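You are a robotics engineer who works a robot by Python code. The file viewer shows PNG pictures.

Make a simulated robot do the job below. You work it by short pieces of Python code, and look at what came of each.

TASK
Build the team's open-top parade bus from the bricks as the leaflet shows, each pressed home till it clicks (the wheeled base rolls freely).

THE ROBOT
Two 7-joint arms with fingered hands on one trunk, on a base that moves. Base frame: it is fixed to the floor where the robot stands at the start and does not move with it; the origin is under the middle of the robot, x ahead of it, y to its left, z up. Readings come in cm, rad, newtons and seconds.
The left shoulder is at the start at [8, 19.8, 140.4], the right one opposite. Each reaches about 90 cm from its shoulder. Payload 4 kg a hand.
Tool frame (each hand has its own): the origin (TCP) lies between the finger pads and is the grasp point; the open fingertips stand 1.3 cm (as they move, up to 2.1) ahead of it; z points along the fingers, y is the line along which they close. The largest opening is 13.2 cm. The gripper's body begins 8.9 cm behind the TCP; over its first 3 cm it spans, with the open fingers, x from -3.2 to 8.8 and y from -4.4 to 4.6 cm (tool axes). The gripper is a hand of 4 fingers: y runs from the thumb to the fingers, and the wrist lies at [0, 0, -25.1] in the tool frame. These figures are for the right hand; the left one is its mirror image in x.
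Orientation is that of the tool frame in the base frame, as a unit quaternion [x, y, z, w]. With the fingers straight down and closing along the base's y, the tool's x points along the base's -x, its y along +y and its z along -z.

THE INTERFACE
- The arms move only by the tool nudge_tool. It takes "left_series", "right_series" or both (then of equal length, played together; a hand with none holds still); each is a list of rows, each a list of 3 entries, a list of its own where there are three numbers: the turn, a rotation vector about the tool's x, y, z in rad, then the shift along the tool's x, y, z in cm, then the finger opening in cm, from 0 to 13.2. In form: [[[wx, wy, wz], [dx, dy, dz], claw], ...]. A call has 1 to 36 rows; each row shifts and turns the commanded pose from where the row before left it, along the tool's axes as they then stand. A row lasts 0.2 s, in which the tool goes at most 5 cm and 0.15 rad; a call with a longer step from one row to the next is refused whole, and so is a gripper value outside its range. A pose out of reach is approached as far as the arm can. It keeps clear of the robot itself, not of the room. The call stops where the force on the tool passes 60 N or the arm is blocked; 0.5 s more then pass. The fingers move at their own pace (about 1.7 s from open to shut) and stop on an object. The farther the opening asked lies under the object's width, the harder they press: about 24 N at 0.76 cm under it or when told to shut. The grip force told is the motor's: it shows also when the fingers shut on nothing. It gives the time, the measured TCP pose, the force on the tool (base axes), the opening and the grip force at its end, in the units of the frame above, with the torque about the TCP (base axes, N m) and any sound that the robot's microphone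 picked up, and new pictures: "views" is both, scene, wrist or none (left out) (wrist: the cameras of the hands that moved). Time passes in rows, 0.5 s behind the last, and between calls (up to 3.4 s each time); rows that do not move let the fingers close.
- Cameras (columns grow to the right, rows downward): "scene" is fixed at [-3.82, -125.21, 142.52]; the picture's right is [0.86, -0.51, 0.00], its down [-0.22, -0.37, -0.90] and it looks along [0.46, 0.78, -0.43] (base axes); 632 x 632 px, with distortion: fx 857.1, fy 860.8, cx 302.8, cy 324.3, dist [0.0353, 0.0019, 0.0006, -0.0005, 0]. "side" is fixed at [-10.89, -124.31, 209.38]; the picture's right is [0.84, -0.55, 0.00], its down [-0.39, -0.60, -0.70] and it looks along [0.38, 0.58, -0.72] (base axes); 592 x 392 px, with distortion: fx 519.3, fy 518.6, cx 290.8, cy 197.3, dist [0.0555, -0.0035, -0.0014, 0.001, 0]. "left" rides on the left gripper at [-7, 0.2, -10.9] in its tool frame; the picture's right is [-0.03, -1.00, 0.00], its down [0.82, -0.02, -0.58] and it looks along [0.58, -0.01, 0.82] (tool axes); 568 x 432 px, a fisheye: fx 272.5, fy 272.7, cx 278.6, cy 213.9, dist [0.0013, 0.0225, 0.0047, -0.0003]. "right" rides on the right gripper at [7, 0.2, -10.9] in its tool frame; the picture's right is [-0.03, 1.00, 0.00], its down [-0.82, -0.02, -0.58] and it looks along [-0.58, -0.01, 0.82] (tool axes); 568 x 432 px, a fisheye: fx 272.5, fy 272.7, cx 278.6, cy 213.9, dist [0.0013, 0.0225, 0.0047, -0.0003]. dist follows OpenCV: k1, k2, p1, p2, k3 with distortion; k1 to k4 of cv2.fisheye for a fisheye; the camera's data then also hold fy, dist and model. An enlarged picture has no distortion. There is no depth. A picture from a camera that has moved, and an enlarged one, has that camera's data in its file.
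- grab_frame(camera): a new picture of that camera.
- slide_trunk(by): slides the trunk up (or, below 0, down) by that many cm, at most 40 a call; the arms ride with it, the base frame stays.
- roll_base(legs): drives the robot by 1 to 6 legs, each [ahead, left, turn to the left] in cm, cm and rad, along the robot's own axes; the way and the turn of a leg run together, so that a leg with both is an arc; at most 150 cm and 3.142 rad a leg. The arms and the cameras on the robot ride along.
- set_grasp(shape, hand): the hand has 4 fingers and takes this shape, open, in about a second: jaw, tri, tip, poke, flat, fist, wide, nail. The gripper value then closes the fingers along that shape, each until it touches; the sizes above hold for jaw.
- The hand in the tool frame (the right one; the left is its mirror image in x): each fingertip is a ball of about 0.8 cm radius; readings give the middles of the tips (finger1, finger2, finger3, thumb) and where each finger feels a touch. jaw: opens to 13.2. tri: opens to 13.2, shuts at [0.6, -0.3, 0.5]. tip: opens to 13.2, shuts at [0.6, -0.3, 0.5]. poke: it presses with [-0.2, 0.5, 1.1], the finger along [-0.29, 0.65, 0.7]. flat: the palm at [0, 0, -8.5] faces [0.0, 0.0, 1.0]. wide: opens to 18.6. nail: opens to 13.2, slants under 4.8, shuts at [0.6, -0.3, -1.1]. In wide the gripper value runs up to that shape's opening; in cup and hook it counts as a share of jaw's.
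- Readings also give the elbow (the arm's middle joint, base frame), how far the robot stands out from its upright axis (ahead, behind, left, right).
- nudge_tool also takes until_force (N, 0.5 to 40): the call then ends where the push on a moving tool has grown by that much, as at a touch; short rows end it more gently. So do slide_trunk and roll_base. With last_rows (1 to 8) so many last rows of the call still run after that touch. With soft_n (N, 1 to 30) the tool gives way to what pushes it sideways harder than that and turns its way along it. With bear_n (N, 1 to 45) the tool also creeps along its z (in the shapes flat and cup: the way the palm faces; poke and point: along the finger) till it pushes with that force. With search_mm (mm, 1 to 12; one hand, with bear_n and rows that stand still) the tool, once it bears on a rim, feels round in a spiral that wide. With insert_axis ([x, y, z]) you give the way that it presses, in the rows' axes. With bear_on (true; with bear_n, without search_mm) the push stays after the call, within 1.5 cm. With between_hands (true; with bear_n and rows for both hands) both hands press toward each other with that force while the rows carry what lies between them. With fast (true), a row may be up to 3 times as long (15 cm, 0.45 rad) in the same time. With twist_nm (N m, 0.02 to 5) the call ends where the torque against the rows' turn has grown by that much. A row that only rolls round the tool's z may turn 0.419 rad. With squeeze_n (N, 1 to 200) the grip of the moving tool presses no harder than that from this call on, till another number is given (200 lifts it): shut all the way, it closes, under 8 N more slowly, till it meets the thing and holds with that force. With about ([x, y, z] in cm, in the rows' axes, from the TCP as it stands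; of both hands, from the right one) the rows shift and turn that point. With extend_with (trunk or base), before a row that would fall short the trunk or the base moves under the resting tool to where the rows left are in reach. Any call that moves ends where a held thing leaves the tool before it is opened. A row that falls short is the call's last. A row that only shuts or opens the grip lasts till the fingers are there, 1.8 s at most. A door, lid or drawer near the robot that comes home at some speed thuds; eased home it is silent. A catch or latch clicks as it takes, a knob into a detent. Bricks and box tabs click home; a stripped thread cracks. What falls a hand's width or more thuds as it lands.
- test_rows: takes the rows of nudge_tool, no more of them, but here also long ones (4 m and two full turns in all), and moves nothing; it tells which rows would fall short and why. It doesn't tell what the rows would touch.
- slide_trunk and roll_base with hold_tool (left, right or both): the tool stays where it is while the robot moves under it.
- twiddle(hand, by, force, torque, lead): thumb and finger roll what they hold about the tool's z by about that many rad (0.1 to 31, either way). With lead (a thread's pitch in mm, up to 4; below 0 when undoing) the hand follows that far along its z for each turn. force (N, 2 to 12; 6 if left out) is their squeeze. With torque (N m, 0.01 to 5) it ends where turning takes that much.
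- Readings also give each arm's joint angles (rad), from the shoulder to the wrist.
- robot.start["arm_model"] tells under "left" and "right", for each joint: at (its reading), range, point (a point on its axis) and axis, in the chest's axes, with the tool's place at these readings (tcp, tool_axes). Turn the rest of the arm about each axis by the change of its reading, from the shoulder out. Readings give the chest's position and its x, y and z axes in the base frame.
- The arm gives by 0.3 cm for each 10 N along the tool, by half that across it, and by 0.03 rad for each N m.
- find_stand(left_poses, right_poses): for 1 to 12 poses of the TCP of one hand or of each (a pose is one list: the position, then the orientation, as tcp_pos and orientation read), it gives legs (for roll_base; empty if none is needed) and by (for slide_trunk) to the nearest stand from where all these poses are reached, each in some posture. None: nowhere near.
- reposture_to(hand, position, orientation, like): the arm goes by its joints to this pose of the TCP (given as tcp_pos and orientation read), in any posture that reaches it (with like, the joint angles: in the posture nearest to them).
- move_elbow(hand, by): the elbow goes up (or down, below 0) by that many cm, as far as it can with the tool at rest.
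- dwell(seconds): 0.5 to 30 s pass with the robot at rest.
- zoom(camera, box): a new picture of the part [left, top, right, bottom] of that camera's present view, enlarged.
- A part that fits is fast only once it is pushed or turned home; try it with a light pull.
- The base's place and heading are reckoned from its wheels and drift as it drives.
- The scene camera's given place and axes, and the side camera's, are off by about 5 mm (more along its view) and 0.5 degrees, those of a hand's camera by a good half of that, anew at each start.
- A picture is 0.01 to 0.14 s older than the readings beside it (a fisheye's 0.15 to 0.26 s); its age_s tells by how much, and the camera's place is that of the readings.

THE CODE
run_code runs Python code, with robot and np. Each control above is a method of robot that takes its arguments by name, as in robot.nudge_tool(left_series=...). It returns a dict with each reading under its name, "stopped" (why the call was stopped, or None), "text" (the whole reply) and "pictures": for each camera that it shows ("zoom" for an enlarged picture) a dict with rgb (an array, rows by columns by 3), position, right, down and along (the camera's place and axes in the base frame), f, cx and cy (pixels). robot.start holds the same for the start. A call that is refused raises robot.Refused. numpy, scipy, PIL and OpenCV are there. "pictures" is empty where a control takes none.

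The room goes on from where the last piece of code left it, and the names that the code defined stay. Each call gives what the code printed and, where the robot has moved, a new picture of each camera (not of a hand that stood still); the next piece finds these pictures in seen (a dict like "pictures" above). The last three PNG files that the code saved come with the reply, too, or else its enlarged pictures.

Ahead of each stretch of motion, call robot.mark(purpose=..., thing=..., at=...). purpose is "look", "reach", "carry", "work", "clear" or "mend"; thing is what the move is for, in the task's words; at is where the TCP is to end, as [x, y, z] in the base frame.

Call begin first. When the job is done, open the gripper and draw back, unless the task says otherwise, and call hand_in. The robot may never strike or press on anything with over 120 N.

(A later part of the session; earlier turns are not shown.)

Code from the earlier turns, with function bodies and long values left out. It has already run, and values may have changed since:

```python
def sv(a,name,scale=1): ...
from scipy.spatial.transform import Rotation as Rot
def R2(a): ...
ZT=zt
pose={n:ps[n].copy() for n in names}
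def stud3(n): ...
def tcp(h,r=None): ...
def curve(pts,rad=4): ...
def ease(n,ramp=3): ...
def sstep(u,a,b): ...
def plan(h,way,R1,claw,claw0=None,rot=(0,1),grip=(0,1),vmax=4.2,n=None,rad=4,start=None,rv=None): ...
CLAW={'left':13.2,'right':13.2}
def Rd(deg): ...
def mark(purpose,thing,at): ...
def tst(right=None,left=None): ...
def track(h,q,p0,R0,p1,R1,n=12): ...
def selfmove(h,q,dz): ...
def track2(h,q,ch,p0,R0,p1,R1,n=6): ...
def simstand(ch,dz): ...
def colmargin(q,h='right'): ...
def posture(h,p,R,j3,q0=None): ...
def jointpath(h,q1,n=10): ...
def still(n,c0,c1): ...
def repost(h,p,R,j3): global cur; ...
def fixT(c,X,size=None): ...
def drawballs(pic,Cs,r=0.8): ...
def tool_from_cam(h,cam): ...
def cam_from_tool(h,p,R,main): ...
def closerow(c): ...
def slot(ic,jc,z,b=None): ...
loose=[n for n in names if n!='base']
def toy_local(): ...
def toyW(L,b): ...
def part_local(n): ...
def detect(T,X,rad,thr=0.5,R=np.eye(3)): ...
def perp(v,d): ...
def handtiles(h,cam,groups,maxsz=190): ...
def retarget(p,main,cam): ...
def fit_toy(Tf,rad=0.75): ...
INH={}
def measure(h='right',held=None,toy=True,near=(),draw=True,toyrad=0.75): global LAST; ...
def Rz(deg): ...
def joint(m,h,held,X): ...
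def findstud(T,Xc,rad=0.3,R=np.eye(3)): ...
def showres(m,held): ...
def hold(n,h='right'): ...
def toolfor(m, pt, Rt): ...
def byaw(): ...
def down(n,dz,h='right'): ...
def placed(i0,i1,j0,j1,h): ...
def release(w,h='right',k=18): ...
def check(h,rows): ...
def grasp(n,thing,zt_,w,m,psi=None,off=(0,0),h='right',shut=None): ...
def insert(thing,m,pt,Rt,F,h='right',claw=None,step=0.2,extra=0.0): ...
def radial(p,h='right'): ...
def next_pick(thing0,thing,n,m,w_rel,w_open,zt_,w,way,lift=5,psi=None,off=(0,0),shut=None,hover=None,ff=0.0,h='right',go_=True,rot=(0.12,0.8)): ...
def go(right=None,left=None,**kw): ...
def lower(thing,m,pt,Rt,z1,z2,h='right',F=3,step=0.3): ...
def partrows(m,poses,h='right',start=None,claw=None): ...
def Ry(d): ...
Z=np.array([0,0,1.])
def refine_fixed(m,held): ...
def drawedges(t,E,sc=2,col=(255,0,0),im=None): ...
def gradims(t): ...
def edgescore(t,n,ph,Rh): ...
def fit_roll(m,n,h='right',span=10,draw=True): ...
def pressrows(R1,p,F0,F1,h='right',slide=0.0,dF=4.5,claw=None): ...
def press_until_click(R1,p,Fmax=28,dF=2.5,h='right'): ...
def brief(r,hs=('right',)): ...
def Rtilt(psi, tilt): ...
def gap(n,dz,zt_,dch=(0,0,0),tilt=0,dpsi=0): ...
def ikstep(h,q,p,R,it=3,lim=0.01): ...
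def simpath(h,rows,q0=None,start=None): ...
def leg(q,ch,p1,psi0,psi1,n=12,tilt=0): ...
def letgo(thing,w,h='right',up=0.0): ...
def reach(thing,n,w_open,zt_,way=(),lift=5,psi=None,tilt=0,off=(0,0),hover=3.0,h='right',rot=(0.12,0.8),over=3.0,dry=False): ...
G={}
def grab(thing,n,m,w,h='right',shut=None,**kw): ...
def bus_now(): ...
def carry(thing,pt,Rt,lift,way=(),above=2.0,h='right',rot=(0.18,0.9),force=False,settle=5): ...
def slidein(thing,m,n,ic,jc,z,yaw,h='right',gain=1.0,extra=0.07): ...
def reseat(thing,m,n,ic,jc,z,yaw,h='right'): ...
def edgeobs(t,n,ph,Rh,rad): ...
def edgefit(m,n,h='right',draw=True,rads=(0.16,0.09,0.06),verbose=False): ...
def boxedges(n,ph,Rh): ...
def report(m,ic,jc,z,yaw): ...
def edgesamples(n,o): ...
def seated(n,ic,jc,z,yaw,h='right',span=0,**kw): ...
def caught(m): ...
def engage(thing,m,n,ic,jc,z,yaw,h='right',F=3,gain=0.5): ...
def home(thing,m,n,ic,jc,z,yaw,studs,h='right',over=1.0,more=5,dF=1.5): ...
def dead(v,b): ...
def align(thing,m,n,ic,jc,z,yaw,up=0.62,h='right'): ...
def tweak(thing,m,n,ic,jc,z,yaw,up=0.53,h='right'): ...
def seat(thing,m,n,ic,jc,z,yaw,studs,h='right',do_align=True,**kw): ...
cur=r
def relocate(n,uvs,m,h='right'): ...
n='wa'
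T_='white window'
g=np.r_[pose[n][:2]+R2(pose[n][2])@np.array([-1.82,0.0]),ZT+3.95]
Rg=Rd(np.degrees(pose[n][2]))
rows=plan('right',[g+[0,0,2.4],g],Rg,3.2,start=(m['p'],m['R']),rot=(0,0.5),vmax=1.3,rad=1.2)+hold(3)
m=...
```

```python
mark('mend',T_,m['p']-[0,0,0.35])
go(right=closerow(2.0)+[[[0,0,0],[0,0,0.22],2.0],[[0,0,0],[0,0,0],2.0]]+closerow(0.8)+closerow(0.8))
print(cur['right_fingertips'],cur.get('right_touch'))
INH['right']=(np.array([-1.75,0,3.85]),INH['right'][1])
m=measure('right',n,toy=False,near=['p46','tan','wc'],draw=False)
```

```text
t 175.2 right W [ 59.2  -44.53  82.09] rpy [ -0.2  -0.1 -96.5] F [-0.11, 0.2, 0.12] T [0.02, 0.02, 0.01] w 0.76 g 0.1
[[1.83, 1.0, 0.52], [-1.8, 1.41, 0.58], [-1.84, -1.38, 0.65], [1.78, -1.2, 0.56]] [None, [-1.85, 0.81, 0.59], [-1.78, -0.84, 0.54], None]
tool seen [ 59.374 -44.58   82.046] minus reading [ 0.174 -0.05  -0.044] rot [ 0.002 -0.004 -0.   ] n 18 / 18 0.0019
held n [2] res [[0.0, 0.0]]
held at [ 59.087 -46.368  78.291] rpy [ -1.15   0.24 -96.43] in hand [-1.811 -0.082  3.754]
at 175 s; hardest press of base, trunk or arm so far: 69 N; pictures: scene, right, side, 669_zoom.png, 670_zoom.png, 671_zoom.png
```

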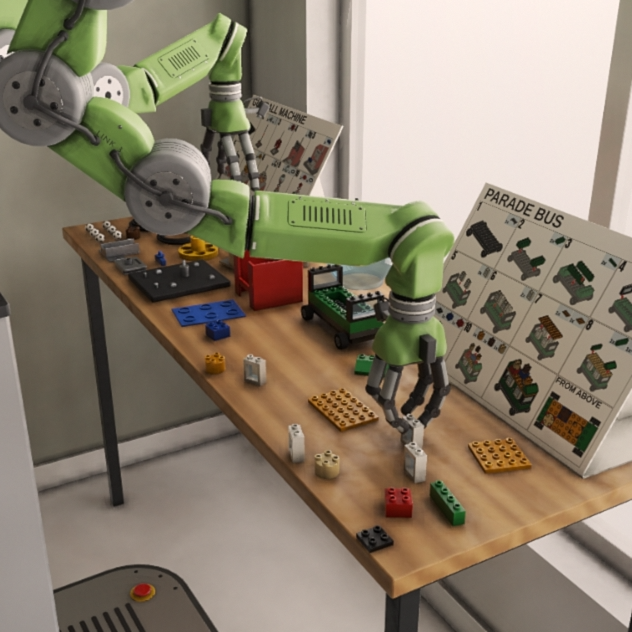

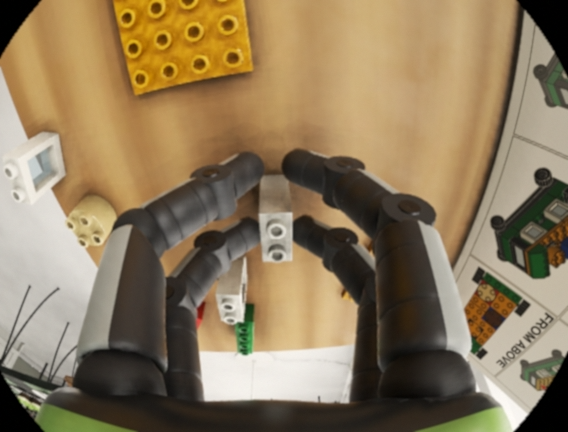

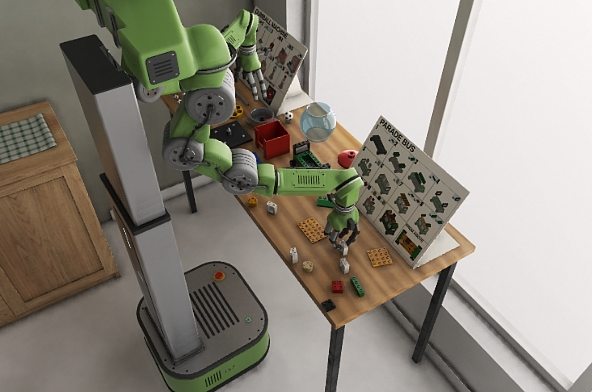

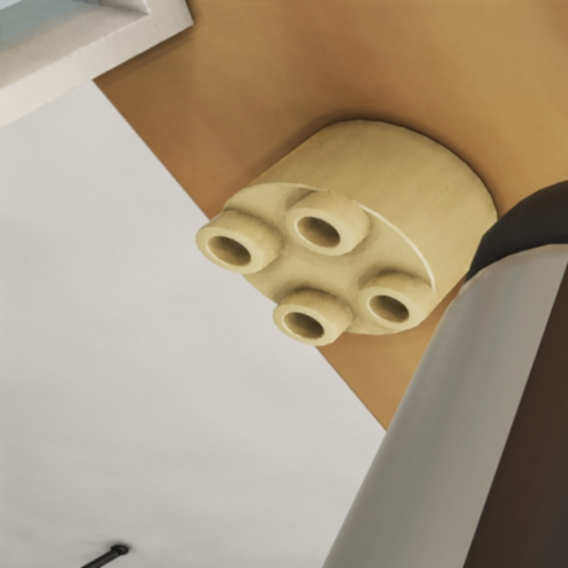

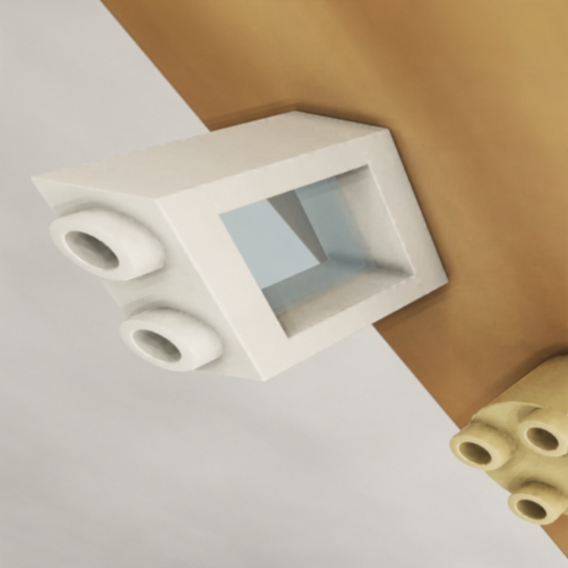

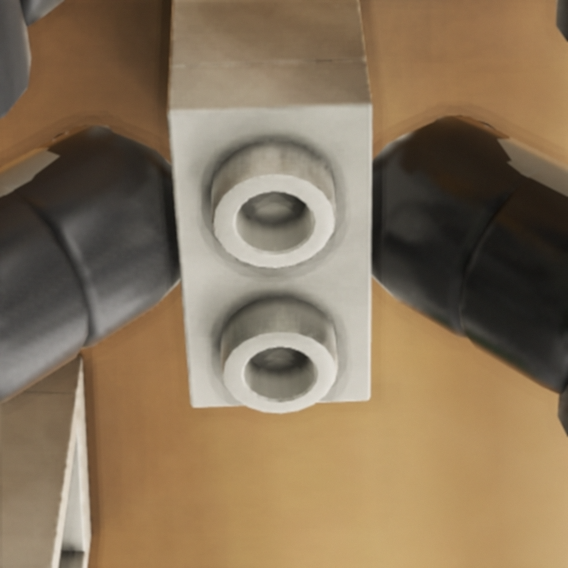

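```python
go(right=closerow(0.0)+closerow(0.0))
print(cur['right_fingertips'],cur.get('right_touch'))
m=measure('right',n,toy=False,near=['p46','tan','wc'],draw=False)
```

```text
t 176.3 right W [ 59.2  -44.53  82.07] rpy [ -0.2  -0.1 -96.5] F [0.07, -0.04, 0.48] T [0.03, 0.01, 0.02] w 0.23 g 23.9
[[1.89, 0.45, 0.44], [-1.84, 1.2, 0.54], [-1.75, -1.36, 0.51], [1.78, -0.52, 0.41]] [None, [-1.78, 0.71, 0.46], [-1.81, -0.76, 0.51], None]
tool seen [ 59.365 -44.572  82.015] minus reading [ 0.165 -0.042 -0.055] rot [ 0.001 -0.004  0.   ] n 17 / 17 0.0013
held n [2] res [[0.0, 0.0]]
held at [ 59.028 -46.374  78.306] rpy [ -1.09   0.17 -96.41] in hand [-1.829 -0.13   3.709]
at 176 s; hardest press of base, trunk or arm so far: 69 N; pictures: scene, right, side, 676_zoom.png, 677_zoom.png, 678_zoom.png
```

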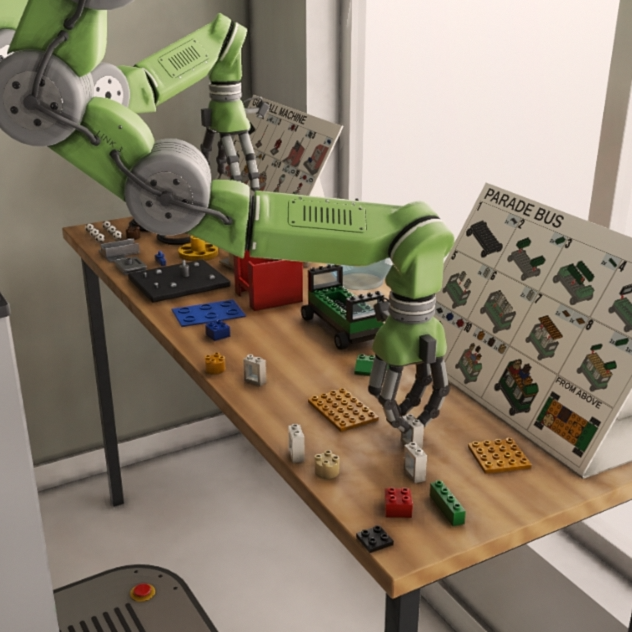

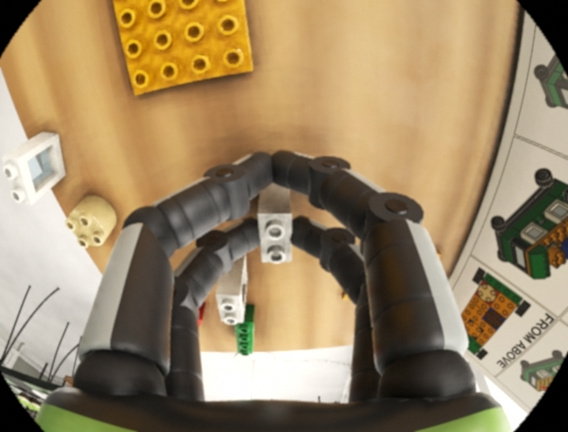

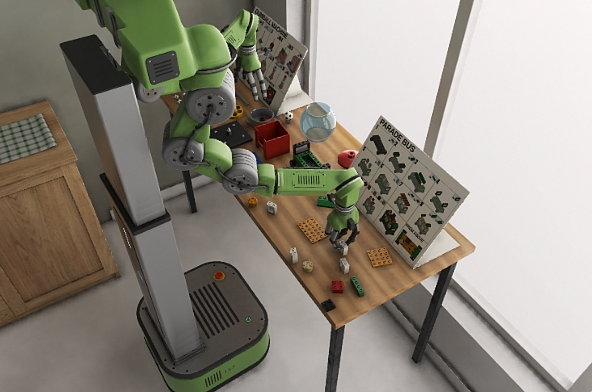

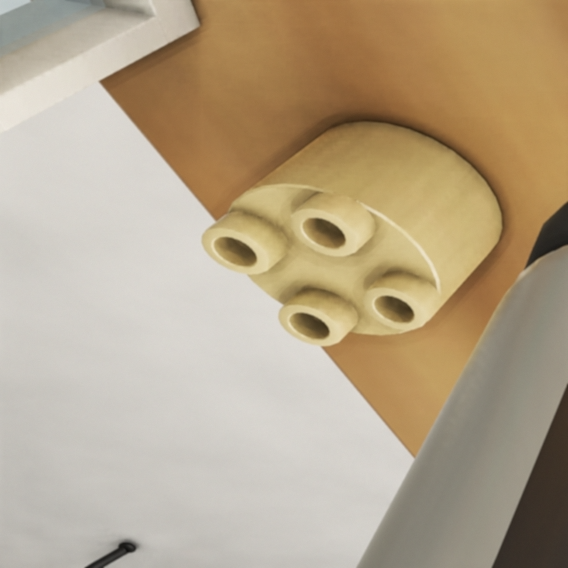

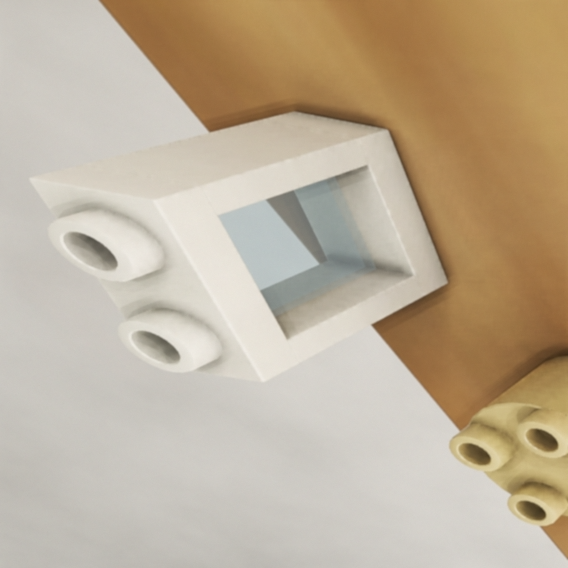

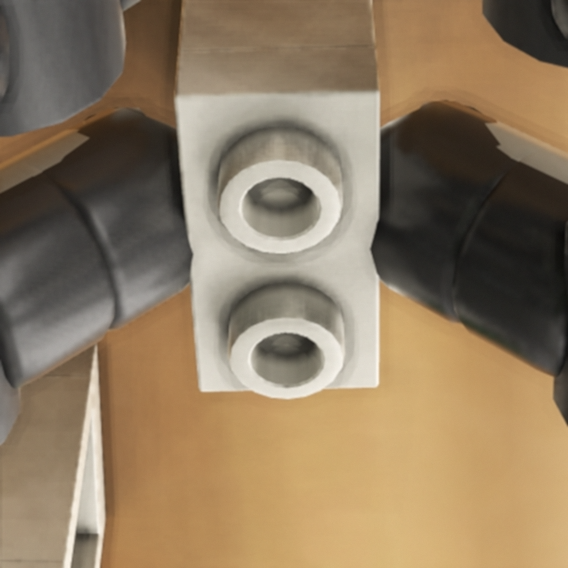

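```python
INH['right']=(np.array([-1.83,-0.07,3.73]),m['R'].T@Rz(-96.4))
A=(n,6.5,3,5.12,0)
if carry(T_,slot(6.5,3,5.12+1.15),Rz(byaw()),13.5,above=6.5,rot=(0.2,0.7)):
    print(cur['right_fingertips'],cur.get('right_touch'))
    m=seated(*A)
```

```text
20 rows; column gap 0.9 joint margin 0.14 3 every row is in reach
NOT MOVED
at 176 s; hardest press of base, trunk or arm so far: 69 N; pictures: scene, side
```

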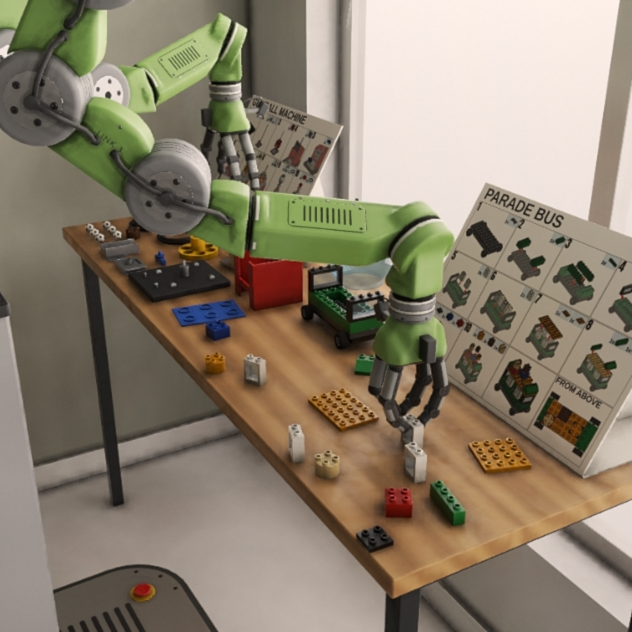

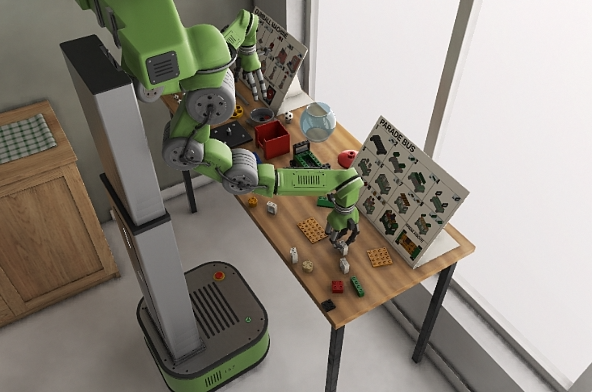

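```python
A=(n,6.5,3,5.12,0)
if carry(T_,slot(6.5,3,5.12+1.15),Rz(byaw()),8.0,way=[np.array([68.5,-32,ZT+15])],above=6.5,rot=(0.2,0.7)):
    print(cur['right_fingertips'],cur.get('right_touch'))
    m=seated(*A)
```

```text
19 rows; column gap 2.2 joint margin 0.21 3 every row is in reach
t 180.8 right W [ 74.1  -11.93  88.36] rpy [  0.1  -0.1 -94.6] F [0.26, 0.04, 0.08] T [0.02, 0.0, 0.02] w 0.23 g 24.3
[[1.89, 0.45, 0.44], [-1.84, 1.2, 0.54], [-1.75, -1.36, 0.51], [1.78, -0.52, 0.41]] [None, [-1.88, 0.77, 0.47], [-1.76, -0.74, 0.46], None]
bus [ 71.466 -10.41 ] -94.62 moved [-0.002 -0.001] [26, 23] 0.014
tool seen [ 74.064 -11.888  88.323] minus reading [-0.036  0.042 -0.037] rot [-0.    -0.003 -0.001] n 23 / 26 0.008
held n [2, 2, 2] res [[0.005, 0.005], [0.039, 0.039], [0.026, 0.028]]
held at [ 73.883 -13.758  84.622] rpy [  0.21  -0.11 -94.62] in hand [-1.872 -0.042  3.704]
edge fit turn [-0.64 -0.1  -0.04] lag [-0.001 -0.105 -0.   ]
latest shift [ 0.008 -0.088 -0.027] [2, 2]
ERROR from seat (along, across, up) [-0.017  0.243  1.272] roll pitch yaw [-0.43 -0.21 -0.04]
at 181 s; hardest press of base, trunk or arm so far: 69 N; pictures: scene, right, side, e.png
```

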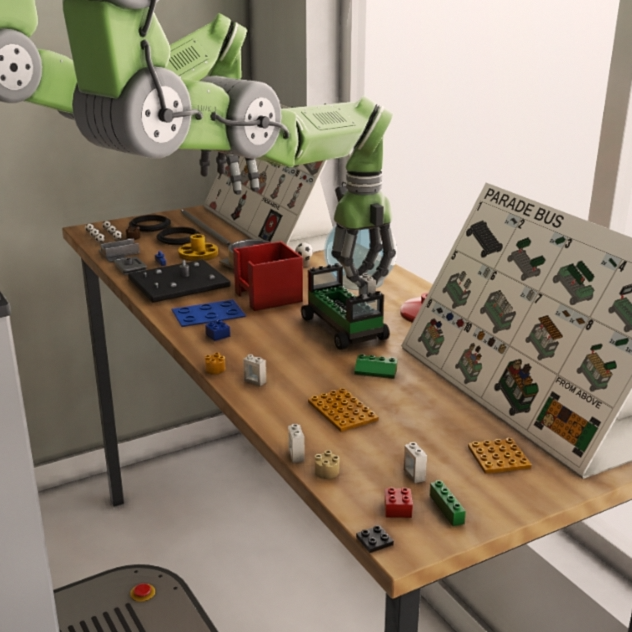

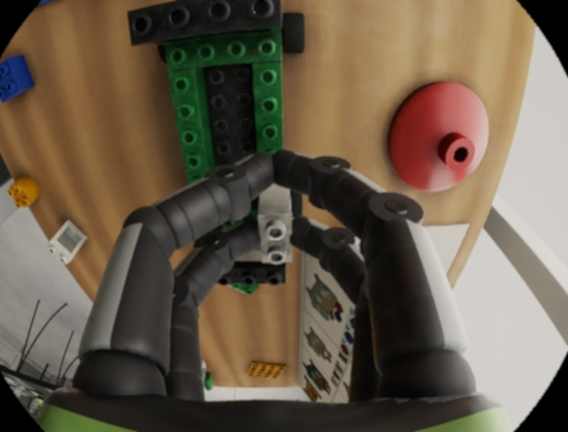

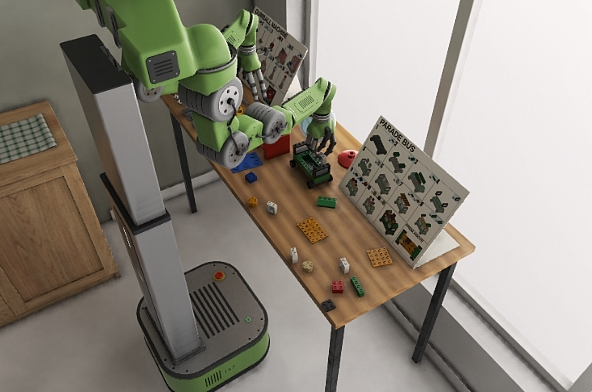

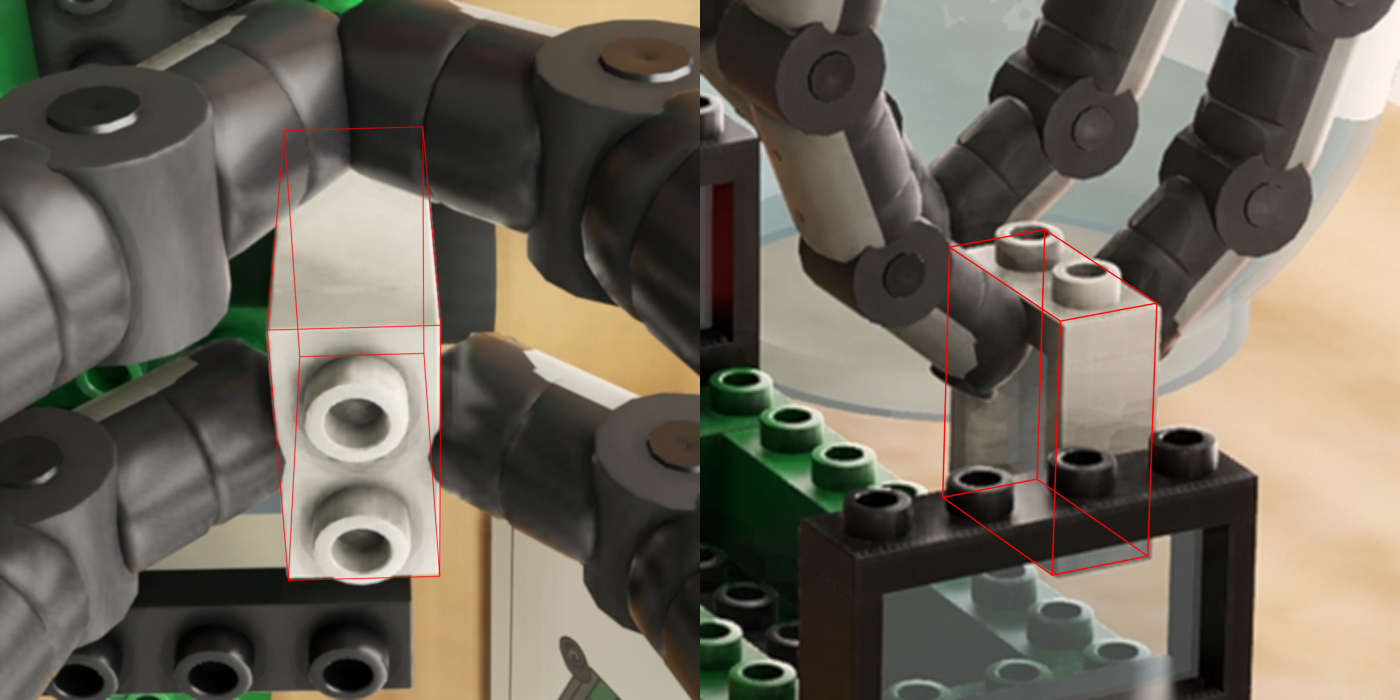

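```python
m=seat(T_,m,*A,2,over=1.0,more=4)
print(cur['right_fingertips'],cur.get('right_touch'))
```

```text
t 182.2 right W [ 73.7  -12.04  87.46] rpy [  0.1  -0.1 -94.6] F [-0.11, 0.17, -0.24] T [-0.01, 0.02, 0.01] w 0.23 g 23.6
bus [ 71.471 -10.363] -94.63 moved [0.006 0.047] [25, 19] 0.0132
tool seen [ 73.827 -12.031  87.47 ] minus reading [0.127 0.009 0.01 ] rot [-0.001 -0.002 -0.002] n 22 / 26 0.0059
held n [2, 2, 2] res [[0.003, 0.003], [0.009, 0.01], [0.026, 0.027]]
held at [ 73.594 -13.842  83.786] rpy [ -0.44   0.49 -94.6 ] in hand [-1.816 -0.098  3.687]
edge fit turn [0.24 0.31 0.15] lag [ 0.005 -0.006 -0.053]
latest shift [-0.011 -0.018 -0.055] [2, 2]
ERROR from seat (along, across, up) [0.054 0.006 0.396] roll pitch yaw [-0.19  0.8   0.17]
asked [-0.183  0.009 -0.652] [0. 0. 0.] got [-0.237 -0.005 -0.876]
t 183.5 right W [ 73.81 -12.12  87.48] rpy [  0.2  -0.1 -94.6] F [0.43, 0.11, 0.55] T [-0.01, -0.02, 0.02] w 0.23 g 23.9
bus [ 71.469 -10.377] -94.64 moved [-0.003 -0.014] [24, 21] 0.0138
tool seen [ 73.798 -12.091  87.46 ] minus reading [-0.012  0.029 -0.02 ] rot [-0.001 -0.001 -0.002] n 22 / 26 0.0054
held n [2, 2, 2] res [[0.002, 0.001], [0.004, 0.004], [0.022, 0.014]]
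held at [ 73.581 -13.893  83.786] rpy [ -0.11   0.65 -94.7 ] in hand [-1.806 -0.086  3.677]
edge fit turn [0.32 0.42 0.1 ] lag [ 0.002 -0.045 -0.051]
latest shift [-0.008 -0.037 -0.06 ] [2, 2]
ERROR from seat (along, across, up) [0.091 0.011 0.401] roll pitch yaw [0.2  1.07 0.04]
NOT CAUGHT
[[1.89, 0.45, 0.44], [-1.84, 1.2, 0.54], [-1.75, -1.36, 0.51], [1.78, -0.52, 0.41]] [None, [-1.86, 0.75, 0.48], [-1.75, -0.74, 0.45], None]
at 184 s; hardest press of base, trunk or arm so far: 69 N; pictures: scene, right, side, e.png
```

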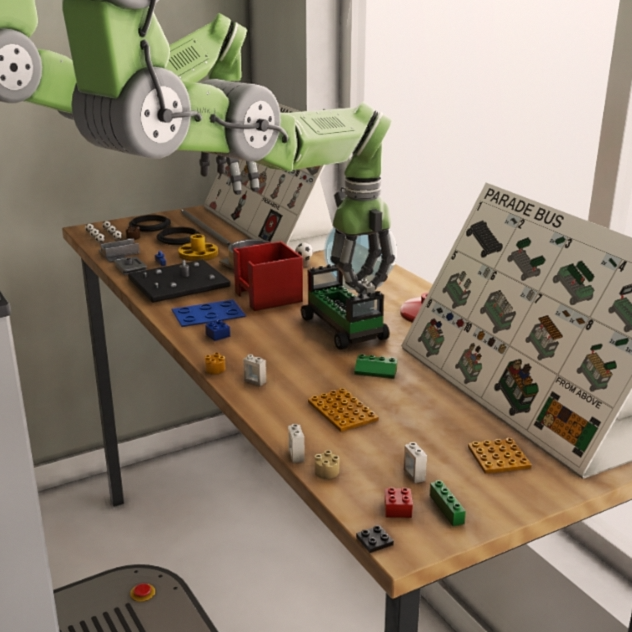

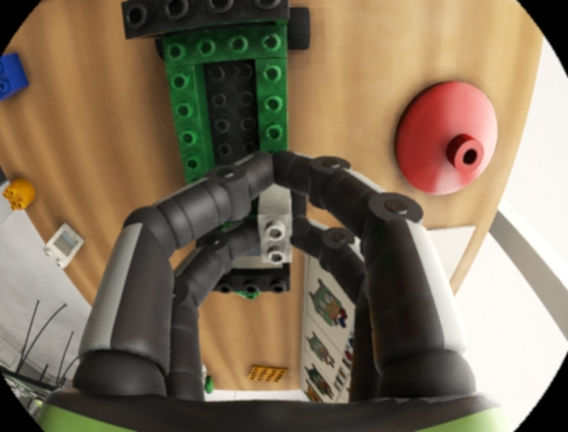

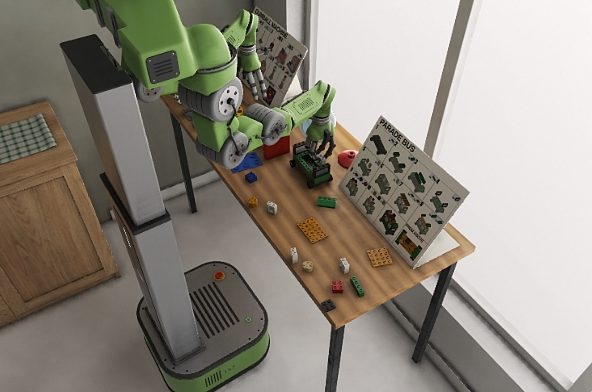

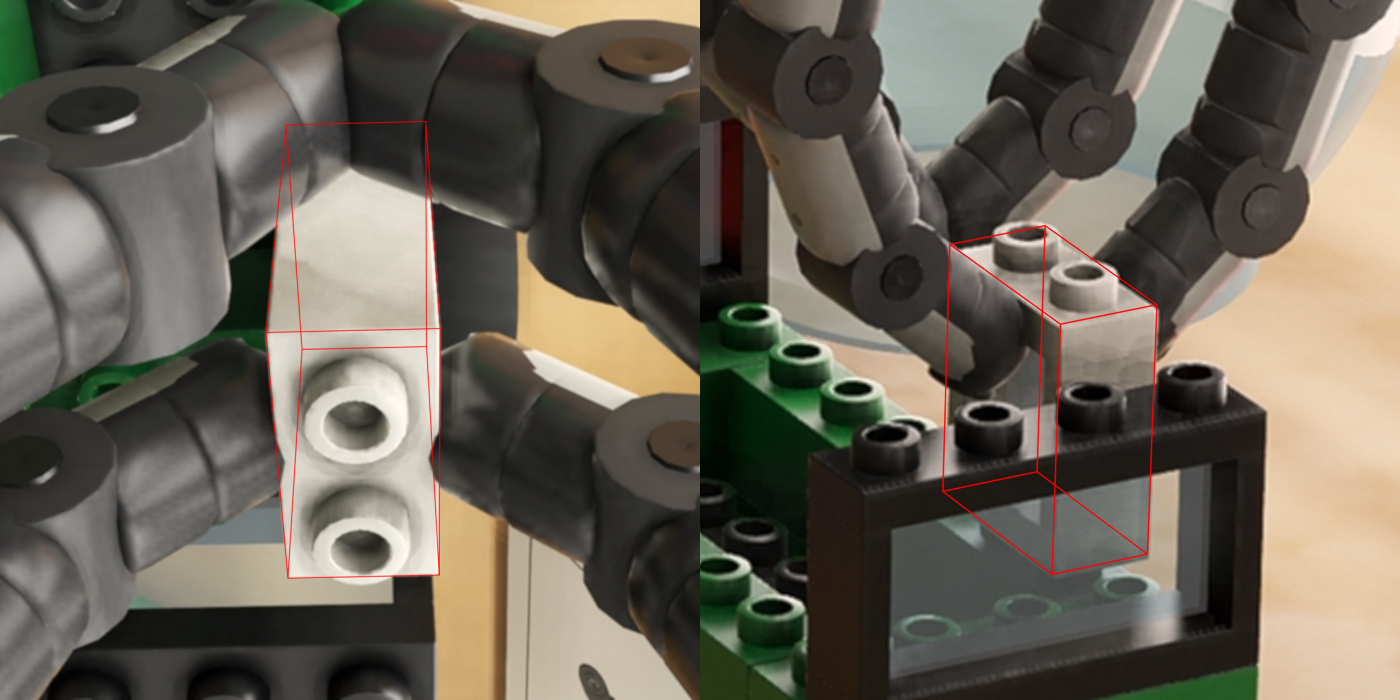

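```python
def hop(thing,m,n,ic,jc,z,yaw,h='right',F=2.0,gain=0.7,lift=0.1):
    Rb=Rz(byaw()); e=Rb@np.r_[m['err'][:2],0]; R=m['R']; c=CLAW[h]; F0=max(cur[h+'_mean force'][2],0)
    rows=pressrows(R,m['p'],F0,0,h); rows[0][1]=(np.array(rows[0][1])+R.T@(lift*Z)).tolist()
    rows+=[[[0,0,0],(R.T@(-gain*e)).tolist(),c]]+hold(2,h)+[[[0,0,0],(R.T@(-(lift+0.08)*Z)).tolist(),c]]+pressrows(R,m['p'],0,F,h)+hold(3,h)
    mark('work',thing,m['p']-e); go(**{h:rows}); return caught(seated(n,ic,jc,z,yaw,h))
m=hop(T_,m,*A)
```

```text
t 185.4 right W [ 73.71 -11.99  87.48] rpy [  0.3  -0.2 -94.6] F [0.66, 0.26, 3.37] T [-0.09, 0.0, 0.02] w 0.21 g 23.8
bus [ 71.469 -10.385] -94.64 moved [-0.    -0.008] [24, 20] 0.013
tool seen [ 73.704 -12.085  87.421] minus reading [-0.006 -0.095 -0.059] rot [ 0.001 -0.002 -0.001] n 22 / 26 0.0067
held n [2, 2, 2] res [[0.003, 0.001], [0.004, 0.002], [0.026, 0.02]]
held at [ 73.506 -13.896  83.783] rpy [  0.29   0.57 -94.63] in hand [-1.809 -0.071  3.643]
edge fit turn [0.62 0.51 0.22] lag [ 0.002 -0.032 -0.059]
latest shift [-0.008 -0.036 -0.062] [2, 2]
ERROR from seat (along, across, up) [ 0.084 -0.045  0.399] roll pitch yaw [0.91 1.08 0.24]
NOT CAUGHT
at 185 s; hardest press of base, trunk or arm so far: 69 N; pictures: scene, side, e.png
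```

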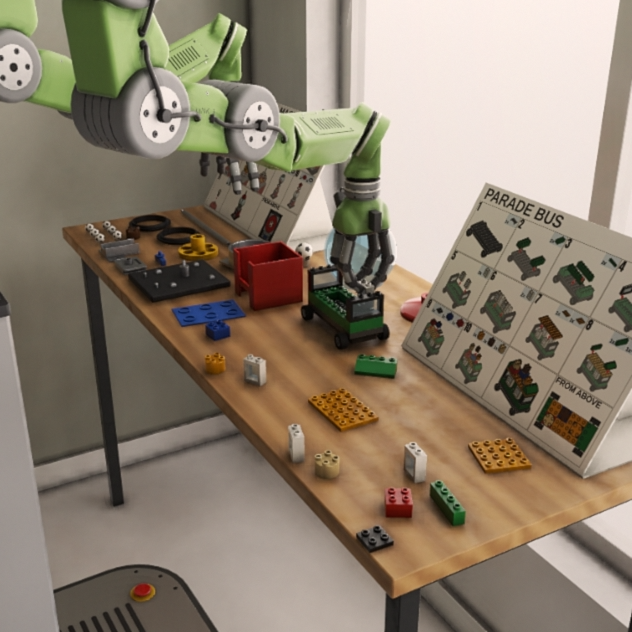

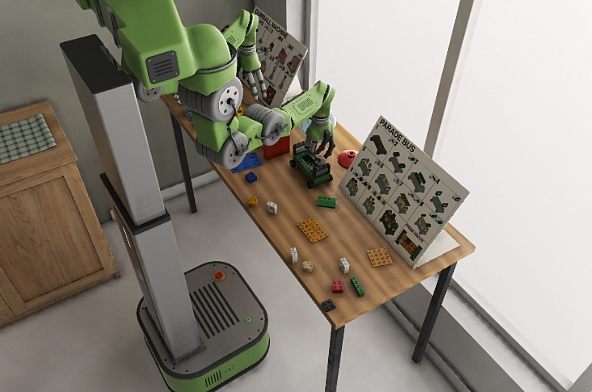

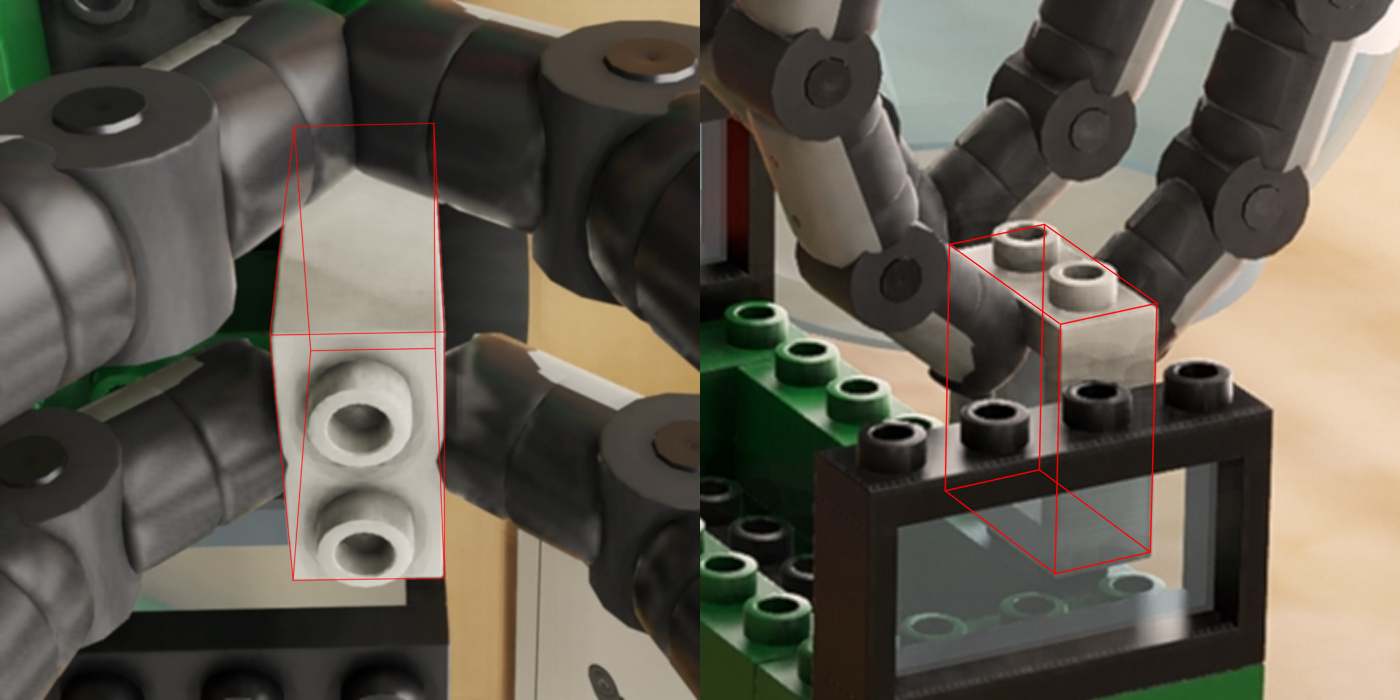

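```python
def tri_studs(W,cams,rad=0.3):
    out=[]
    for x in W:
        A_=np.zeros((3,3)); b=np.zeros(3); k=0
        for T,w in cams:
            f=findstud(T,x,rad)
            if f and f[1]>0.45:
                d=f[0]-f[2]['position']; d/=np.linalg.norm(d); M=(np.eye(3)-np.outer(d,d))*w; A_+=M; b+=M@f[2]['position']; k+=1
        out.append(np.linalg.solve(A_,b) if k>1 else np.full(3,np.nan))
    return np.array(out)
def tobus(X): return (np.asarray(X)-slot(0,0,0))@Rz(byaw())
W=part_local(n)@m['Rh'].T+m['ph']; Wb=np.array([slot(9,j,9.36) for j in range(4)]); Wr=np.array([slot(0,j,9.36) for j in range(4)]); Ww=np.array([slot(i,3,5.52) for i in range(1,6)])
for nm,X in (('win',W),('front',Wb),('rear',Wr),('wall',Ww)):
    print(nm,'all'); print(tobus(tri_studs(X,[(m['T'],3),([m['Tf'][0]],1),([m['Tf'][1]],0.5)])))
    for lab,T in (('hand',m['T']),('scene',[m['Tf'][0]]),('side',[m['Tf'][1]])):
        r_=[findstud(T,x,0.3) for x in X]; print('  ',lab,[tobus(f[0]).round(3).tolist() if f and f[1]>0.45 else None for f in r_])
sv(m['Tf'][0]['rgb'],'a.png',1.5)
```

```text
win all
[[ 9.778  4.691  9.769]
 [11.375  4.693  9.755]]
   hand [[9.777, 4.695, 9.773], [11.389, 4.694, 9.742]]
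   scene [[9.787, 4.685, 9.773], [11.354, 4.707, 9.742]]
   side [[9.781, 4.663, 9.773], [11.354, 4.685, 9.742]]
front all
[[14.424 -0.015  9.377]
 [14.392  1.6    9.363]
 [14.388  3.199  9.363]
 [14.389  4.801  9.367]]
   hand [None, [14.397, 1.601, 9.36], [14.394, 3.201, 9.36], [14.396, 4.8, 9.36]]
   scene [[14.39, 0.013, 9.36], [14.383, 1.606, 9.36], [14.381, 3.206, 9.36], [14.368, 4.823, 9.36]]
   side [[14.402, -0.019, 9.36], [14.389, 1.582, 9.36], [14.383, 3.181, 9.36], [14.386, 4.79, 9.36]]
rear all
[[-0.039 -0.002  9.372]
 [-0.041  1.599  9.376]
 [-0.041  3.195  9.379]
 [   nan    nan    nan]]
   hand [[-0.043, -0.01, 9.36], [-0.044, 1.592, 9.36], [-0.044, 3.19, 9.36], [-0.043, 4.799, 9.36]]
   scene [[-0.05, 0.011, 9.36], [-0.063, 1.62, 9.36], [-0.072, 3.223, 9.36], None]
   side [[-0.063, 0.009, 9.36], [-0.067, 1.606, 9.36], [-0.077, 3.199, 9.36], None]
wall all
[[1.601 4.808 5.515]
 [3.205 4.808 5.523]
 [4.803 4.806 5.52 ]
 [  nan   nan   nan]
 [  nan   nan   nan]]
   hand [[1.601, 4.808, 5.52], [3.206, 4.808, 5.52], [4.803, 4.806, 5.52], [6.401, 4.804, 5.52], None]
   scene [[1.613, 4.802, 5.52], [3.198, 4.81, 5.52], [4.803, 4.805, 5.52], None, None]
   side [None, None, None, None, None]
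at 185 s; hardest press of base, trunk or arm so far: 69 N; pictures: a.png
```

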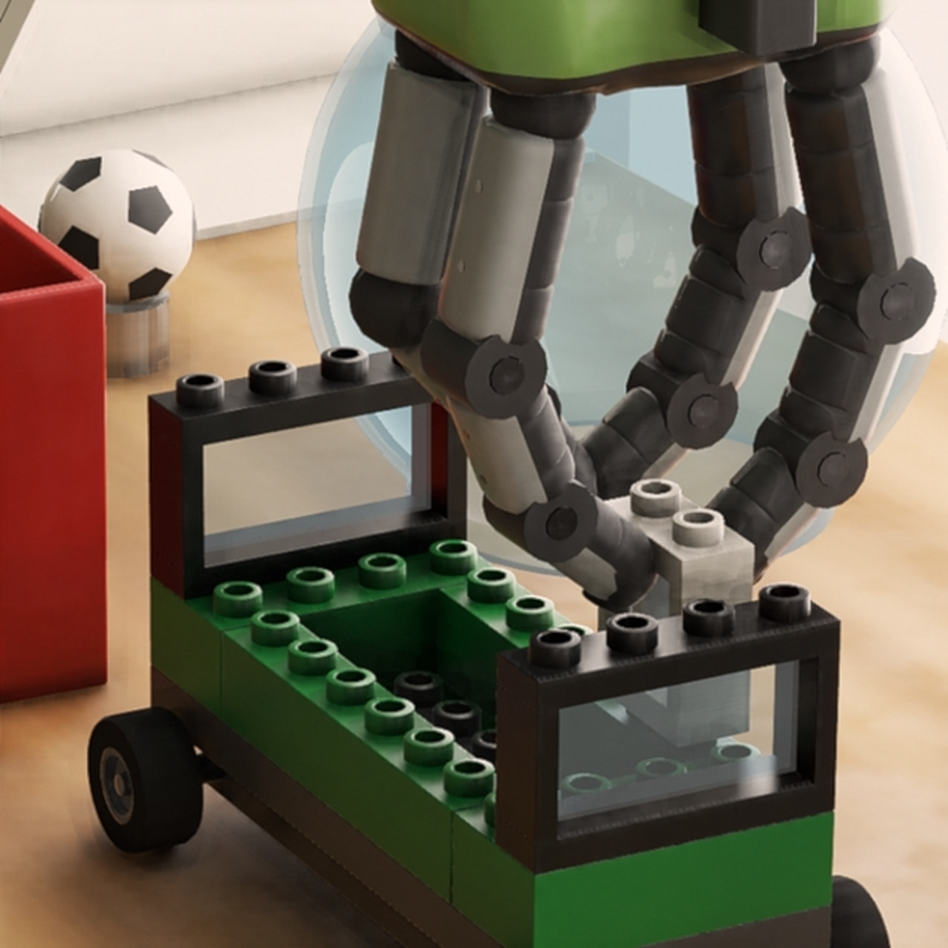

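```python
def seatedw(n,ic,jc,z,yaw,h='right',trust=0.5):
    # windows: place from the triangulated top studs, pitch from the way it was picked up, roll partly from the edges
    R0=INH[h][1].copy(); m=measure(h,n,draw=False); m=edgefit(m,n,h)
    Lh=part_local(n); S=tri_studs(Lh@m['Rh'].T+m['ph'],[(m['T'],3),([m['Tf'][0]],1),([m['Tf'][1]],0.5)])
    Rn=m['R']@R0; rv=Rot.from_matrix(Rn.T@m['Rh']).as_rotvec(); rv[1]=0; rv[0]*=trust; Rn=Rn@Rot.from_rotvec(rv).as_matrix()
    ok=~np.isnan(S[:,0]); old=(Lh@m['Rh'].T+m['ph'])
    if not ok.any(): S=old; ok[:]=True; print('no triangulation')
    ph=(S-Lh@Rn.T)[ok].mean(0); m['p']=m['p']+(S-old)[ok].mean(0); m['ph'],m['Rh']=ph,Rn; INH[h]=(m['R'].T@(ph-m['p']),m['R'].T@Rn)
    m['top']=tobus(S[ok]).mean(0); print('top studs',tobus(S).round(3).tolist()); return report(m,ic,jc,z,yaw)
_seated0=seated
def seated(n,ic,jc,z,yaw,h='right',span=0,**kw):
    return seatedw(n,ic,jc,z,yaw,h) if n in('wa','wb','wc','wd') else _seated0(n,ic,jc,z,yaw,h,span,**kw)
INH['right']=(INH['right'][0],m['R'].T@Rz(byaw())@Rot.from_euler('xy',[0.5,0.2],degrees=True).as_matrix())
R=m['R']; c=CLAW['right']; d=Rz(byaw())@np.array([-0.15,0.07,0])
rows=pressrows(R,m['p'],3.3,0)+[[[0,0,0],(R.T@(0.15*Z)).tolist(),c]]+[[[0,0,0],(R.T@d/2).tolist(),c]]*2+hold(4)
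mark('work',T_,m['p']+d+0.15*Z); go(right=rows); m=seated(*A)
```

```text
t 187.1 right W [ 73.83 -11.82  87.52] rpy [  0.1  -0.1 -94.6] F [-0.02, 0.18, 0.0] T [0.0, 0.02, -0.01] w 0.21 g 23.8
bus [ 71.47  -10.371] -94.63 moved [0.001 0.014] [24, 20] 0.013
tool seen [ 73.766 -11.795  87.537] minus reading [-0.064  0.025  0.017] rot [-0.001 -0.002 -0.002] n 22 / 25 0.0062
held n [2, 2, 2] res [[0.003, 0.002], [0.006, 0.005], [0.024, 0.019]]
held at [ 73.581 -13.641  83.855] rpy [  0.38  -0.01 -94.56] in hand [-1.848 -0.047  3.684]
edge fit turn [-0.43  0.3   0.04] lag [ 0.002 -0.026 -0.05 ]
top studs [[9.49, 4.737, 9.833], [11.087, 4.738, 9.835]]
ERROR from seat (along, across, up) [-0.132 -0.051  0.474] roll pitch yaw [0.15 0.27 0.11]
at 187 s; hardest press of base, trunk or arm so far: 69 N; pictures: scene, side, e.png
```

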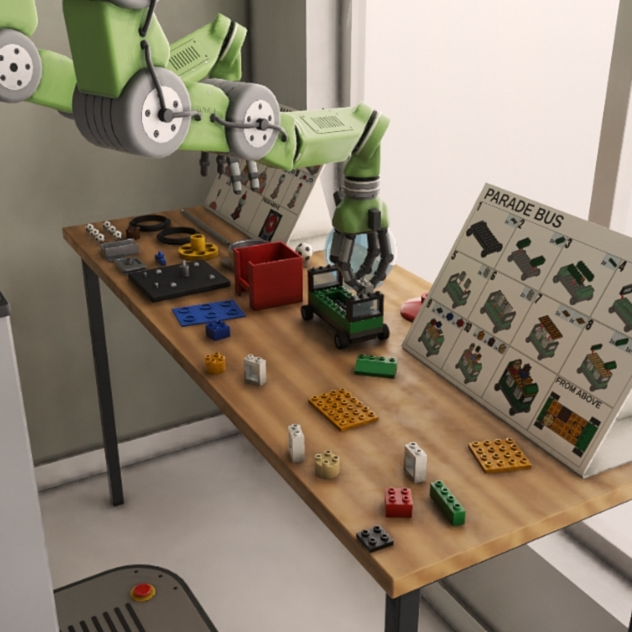

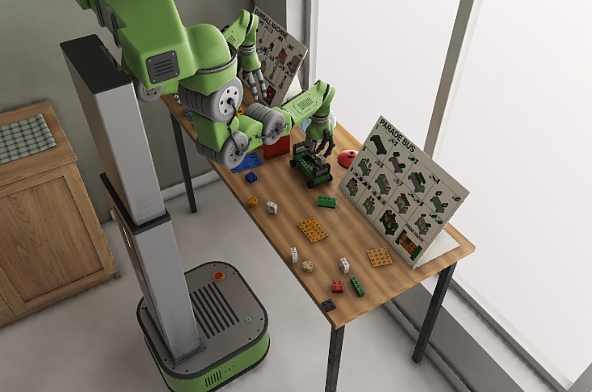

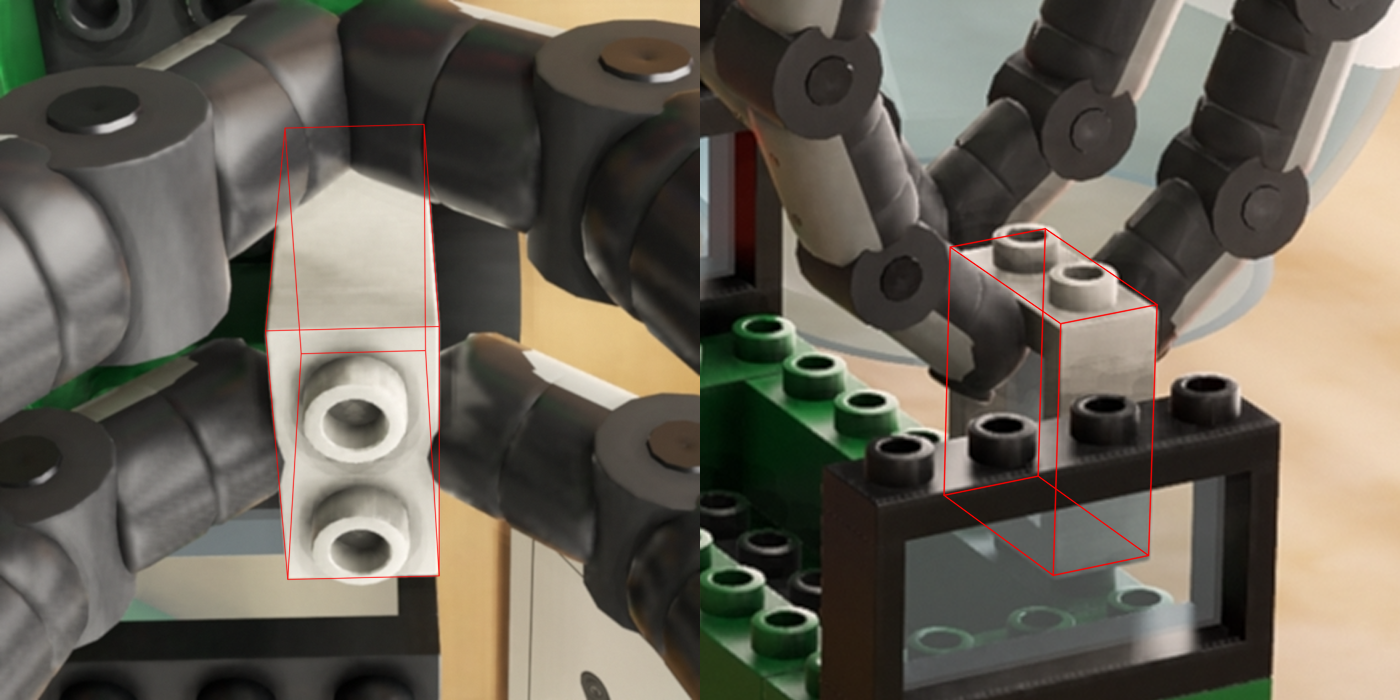

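```python
d=Rz(byaw())@np.array([0.065,0.025,0]); R=m['R']
mark('work',T_,m['p']+d); go(right=[[[0,0,0],(R.T@d/2).tolist(),c]]*2+hold(4)); m=seated(*A)
```

```text
t 188.4 right W [ 73.63 -11.82  87.59] rpy [  0.1  -0.1 -94.6] F [-0.33, -0.07, -0.08] T [-0.04, -0.01, -0.01] w 0.21 g 24.0
bus [ 71.471 -10.371] -94.63 moved [ 0.001 -0.   ] [24, 19] 0.0106
tool seen [ 73.775 -11.893  87.553] minus reading [ 0.145 -0.073 -0.037] rot [-0.001 -0.002 -0.001] n 22 / 26 0.0063
held n [2, 2, 2] res [[0.002, 0.002], [0.005, 0.003], [0.024, 0.018]]
held at [ 73.574 -13.732  83.876] rpy [  0.16   0.03 -94.58] in hand [-1.841 -0.064  3.68 ]
edge fit turn [-0.24  0.04  0.09] lag [ 0.002 -0.004 -0.023]
top studs [[9.582, 4.754, 9.855], [11.181, 4.756, 9.855]]
ERROR from seat (along, across, up) [-0.038 -0.042  0.495] roll pitch yaw [0.04 0.26 0.13]
at 188 s; hardest press of base, trunk or arm so far: 69 N; pictures: scene, side, e.png
```

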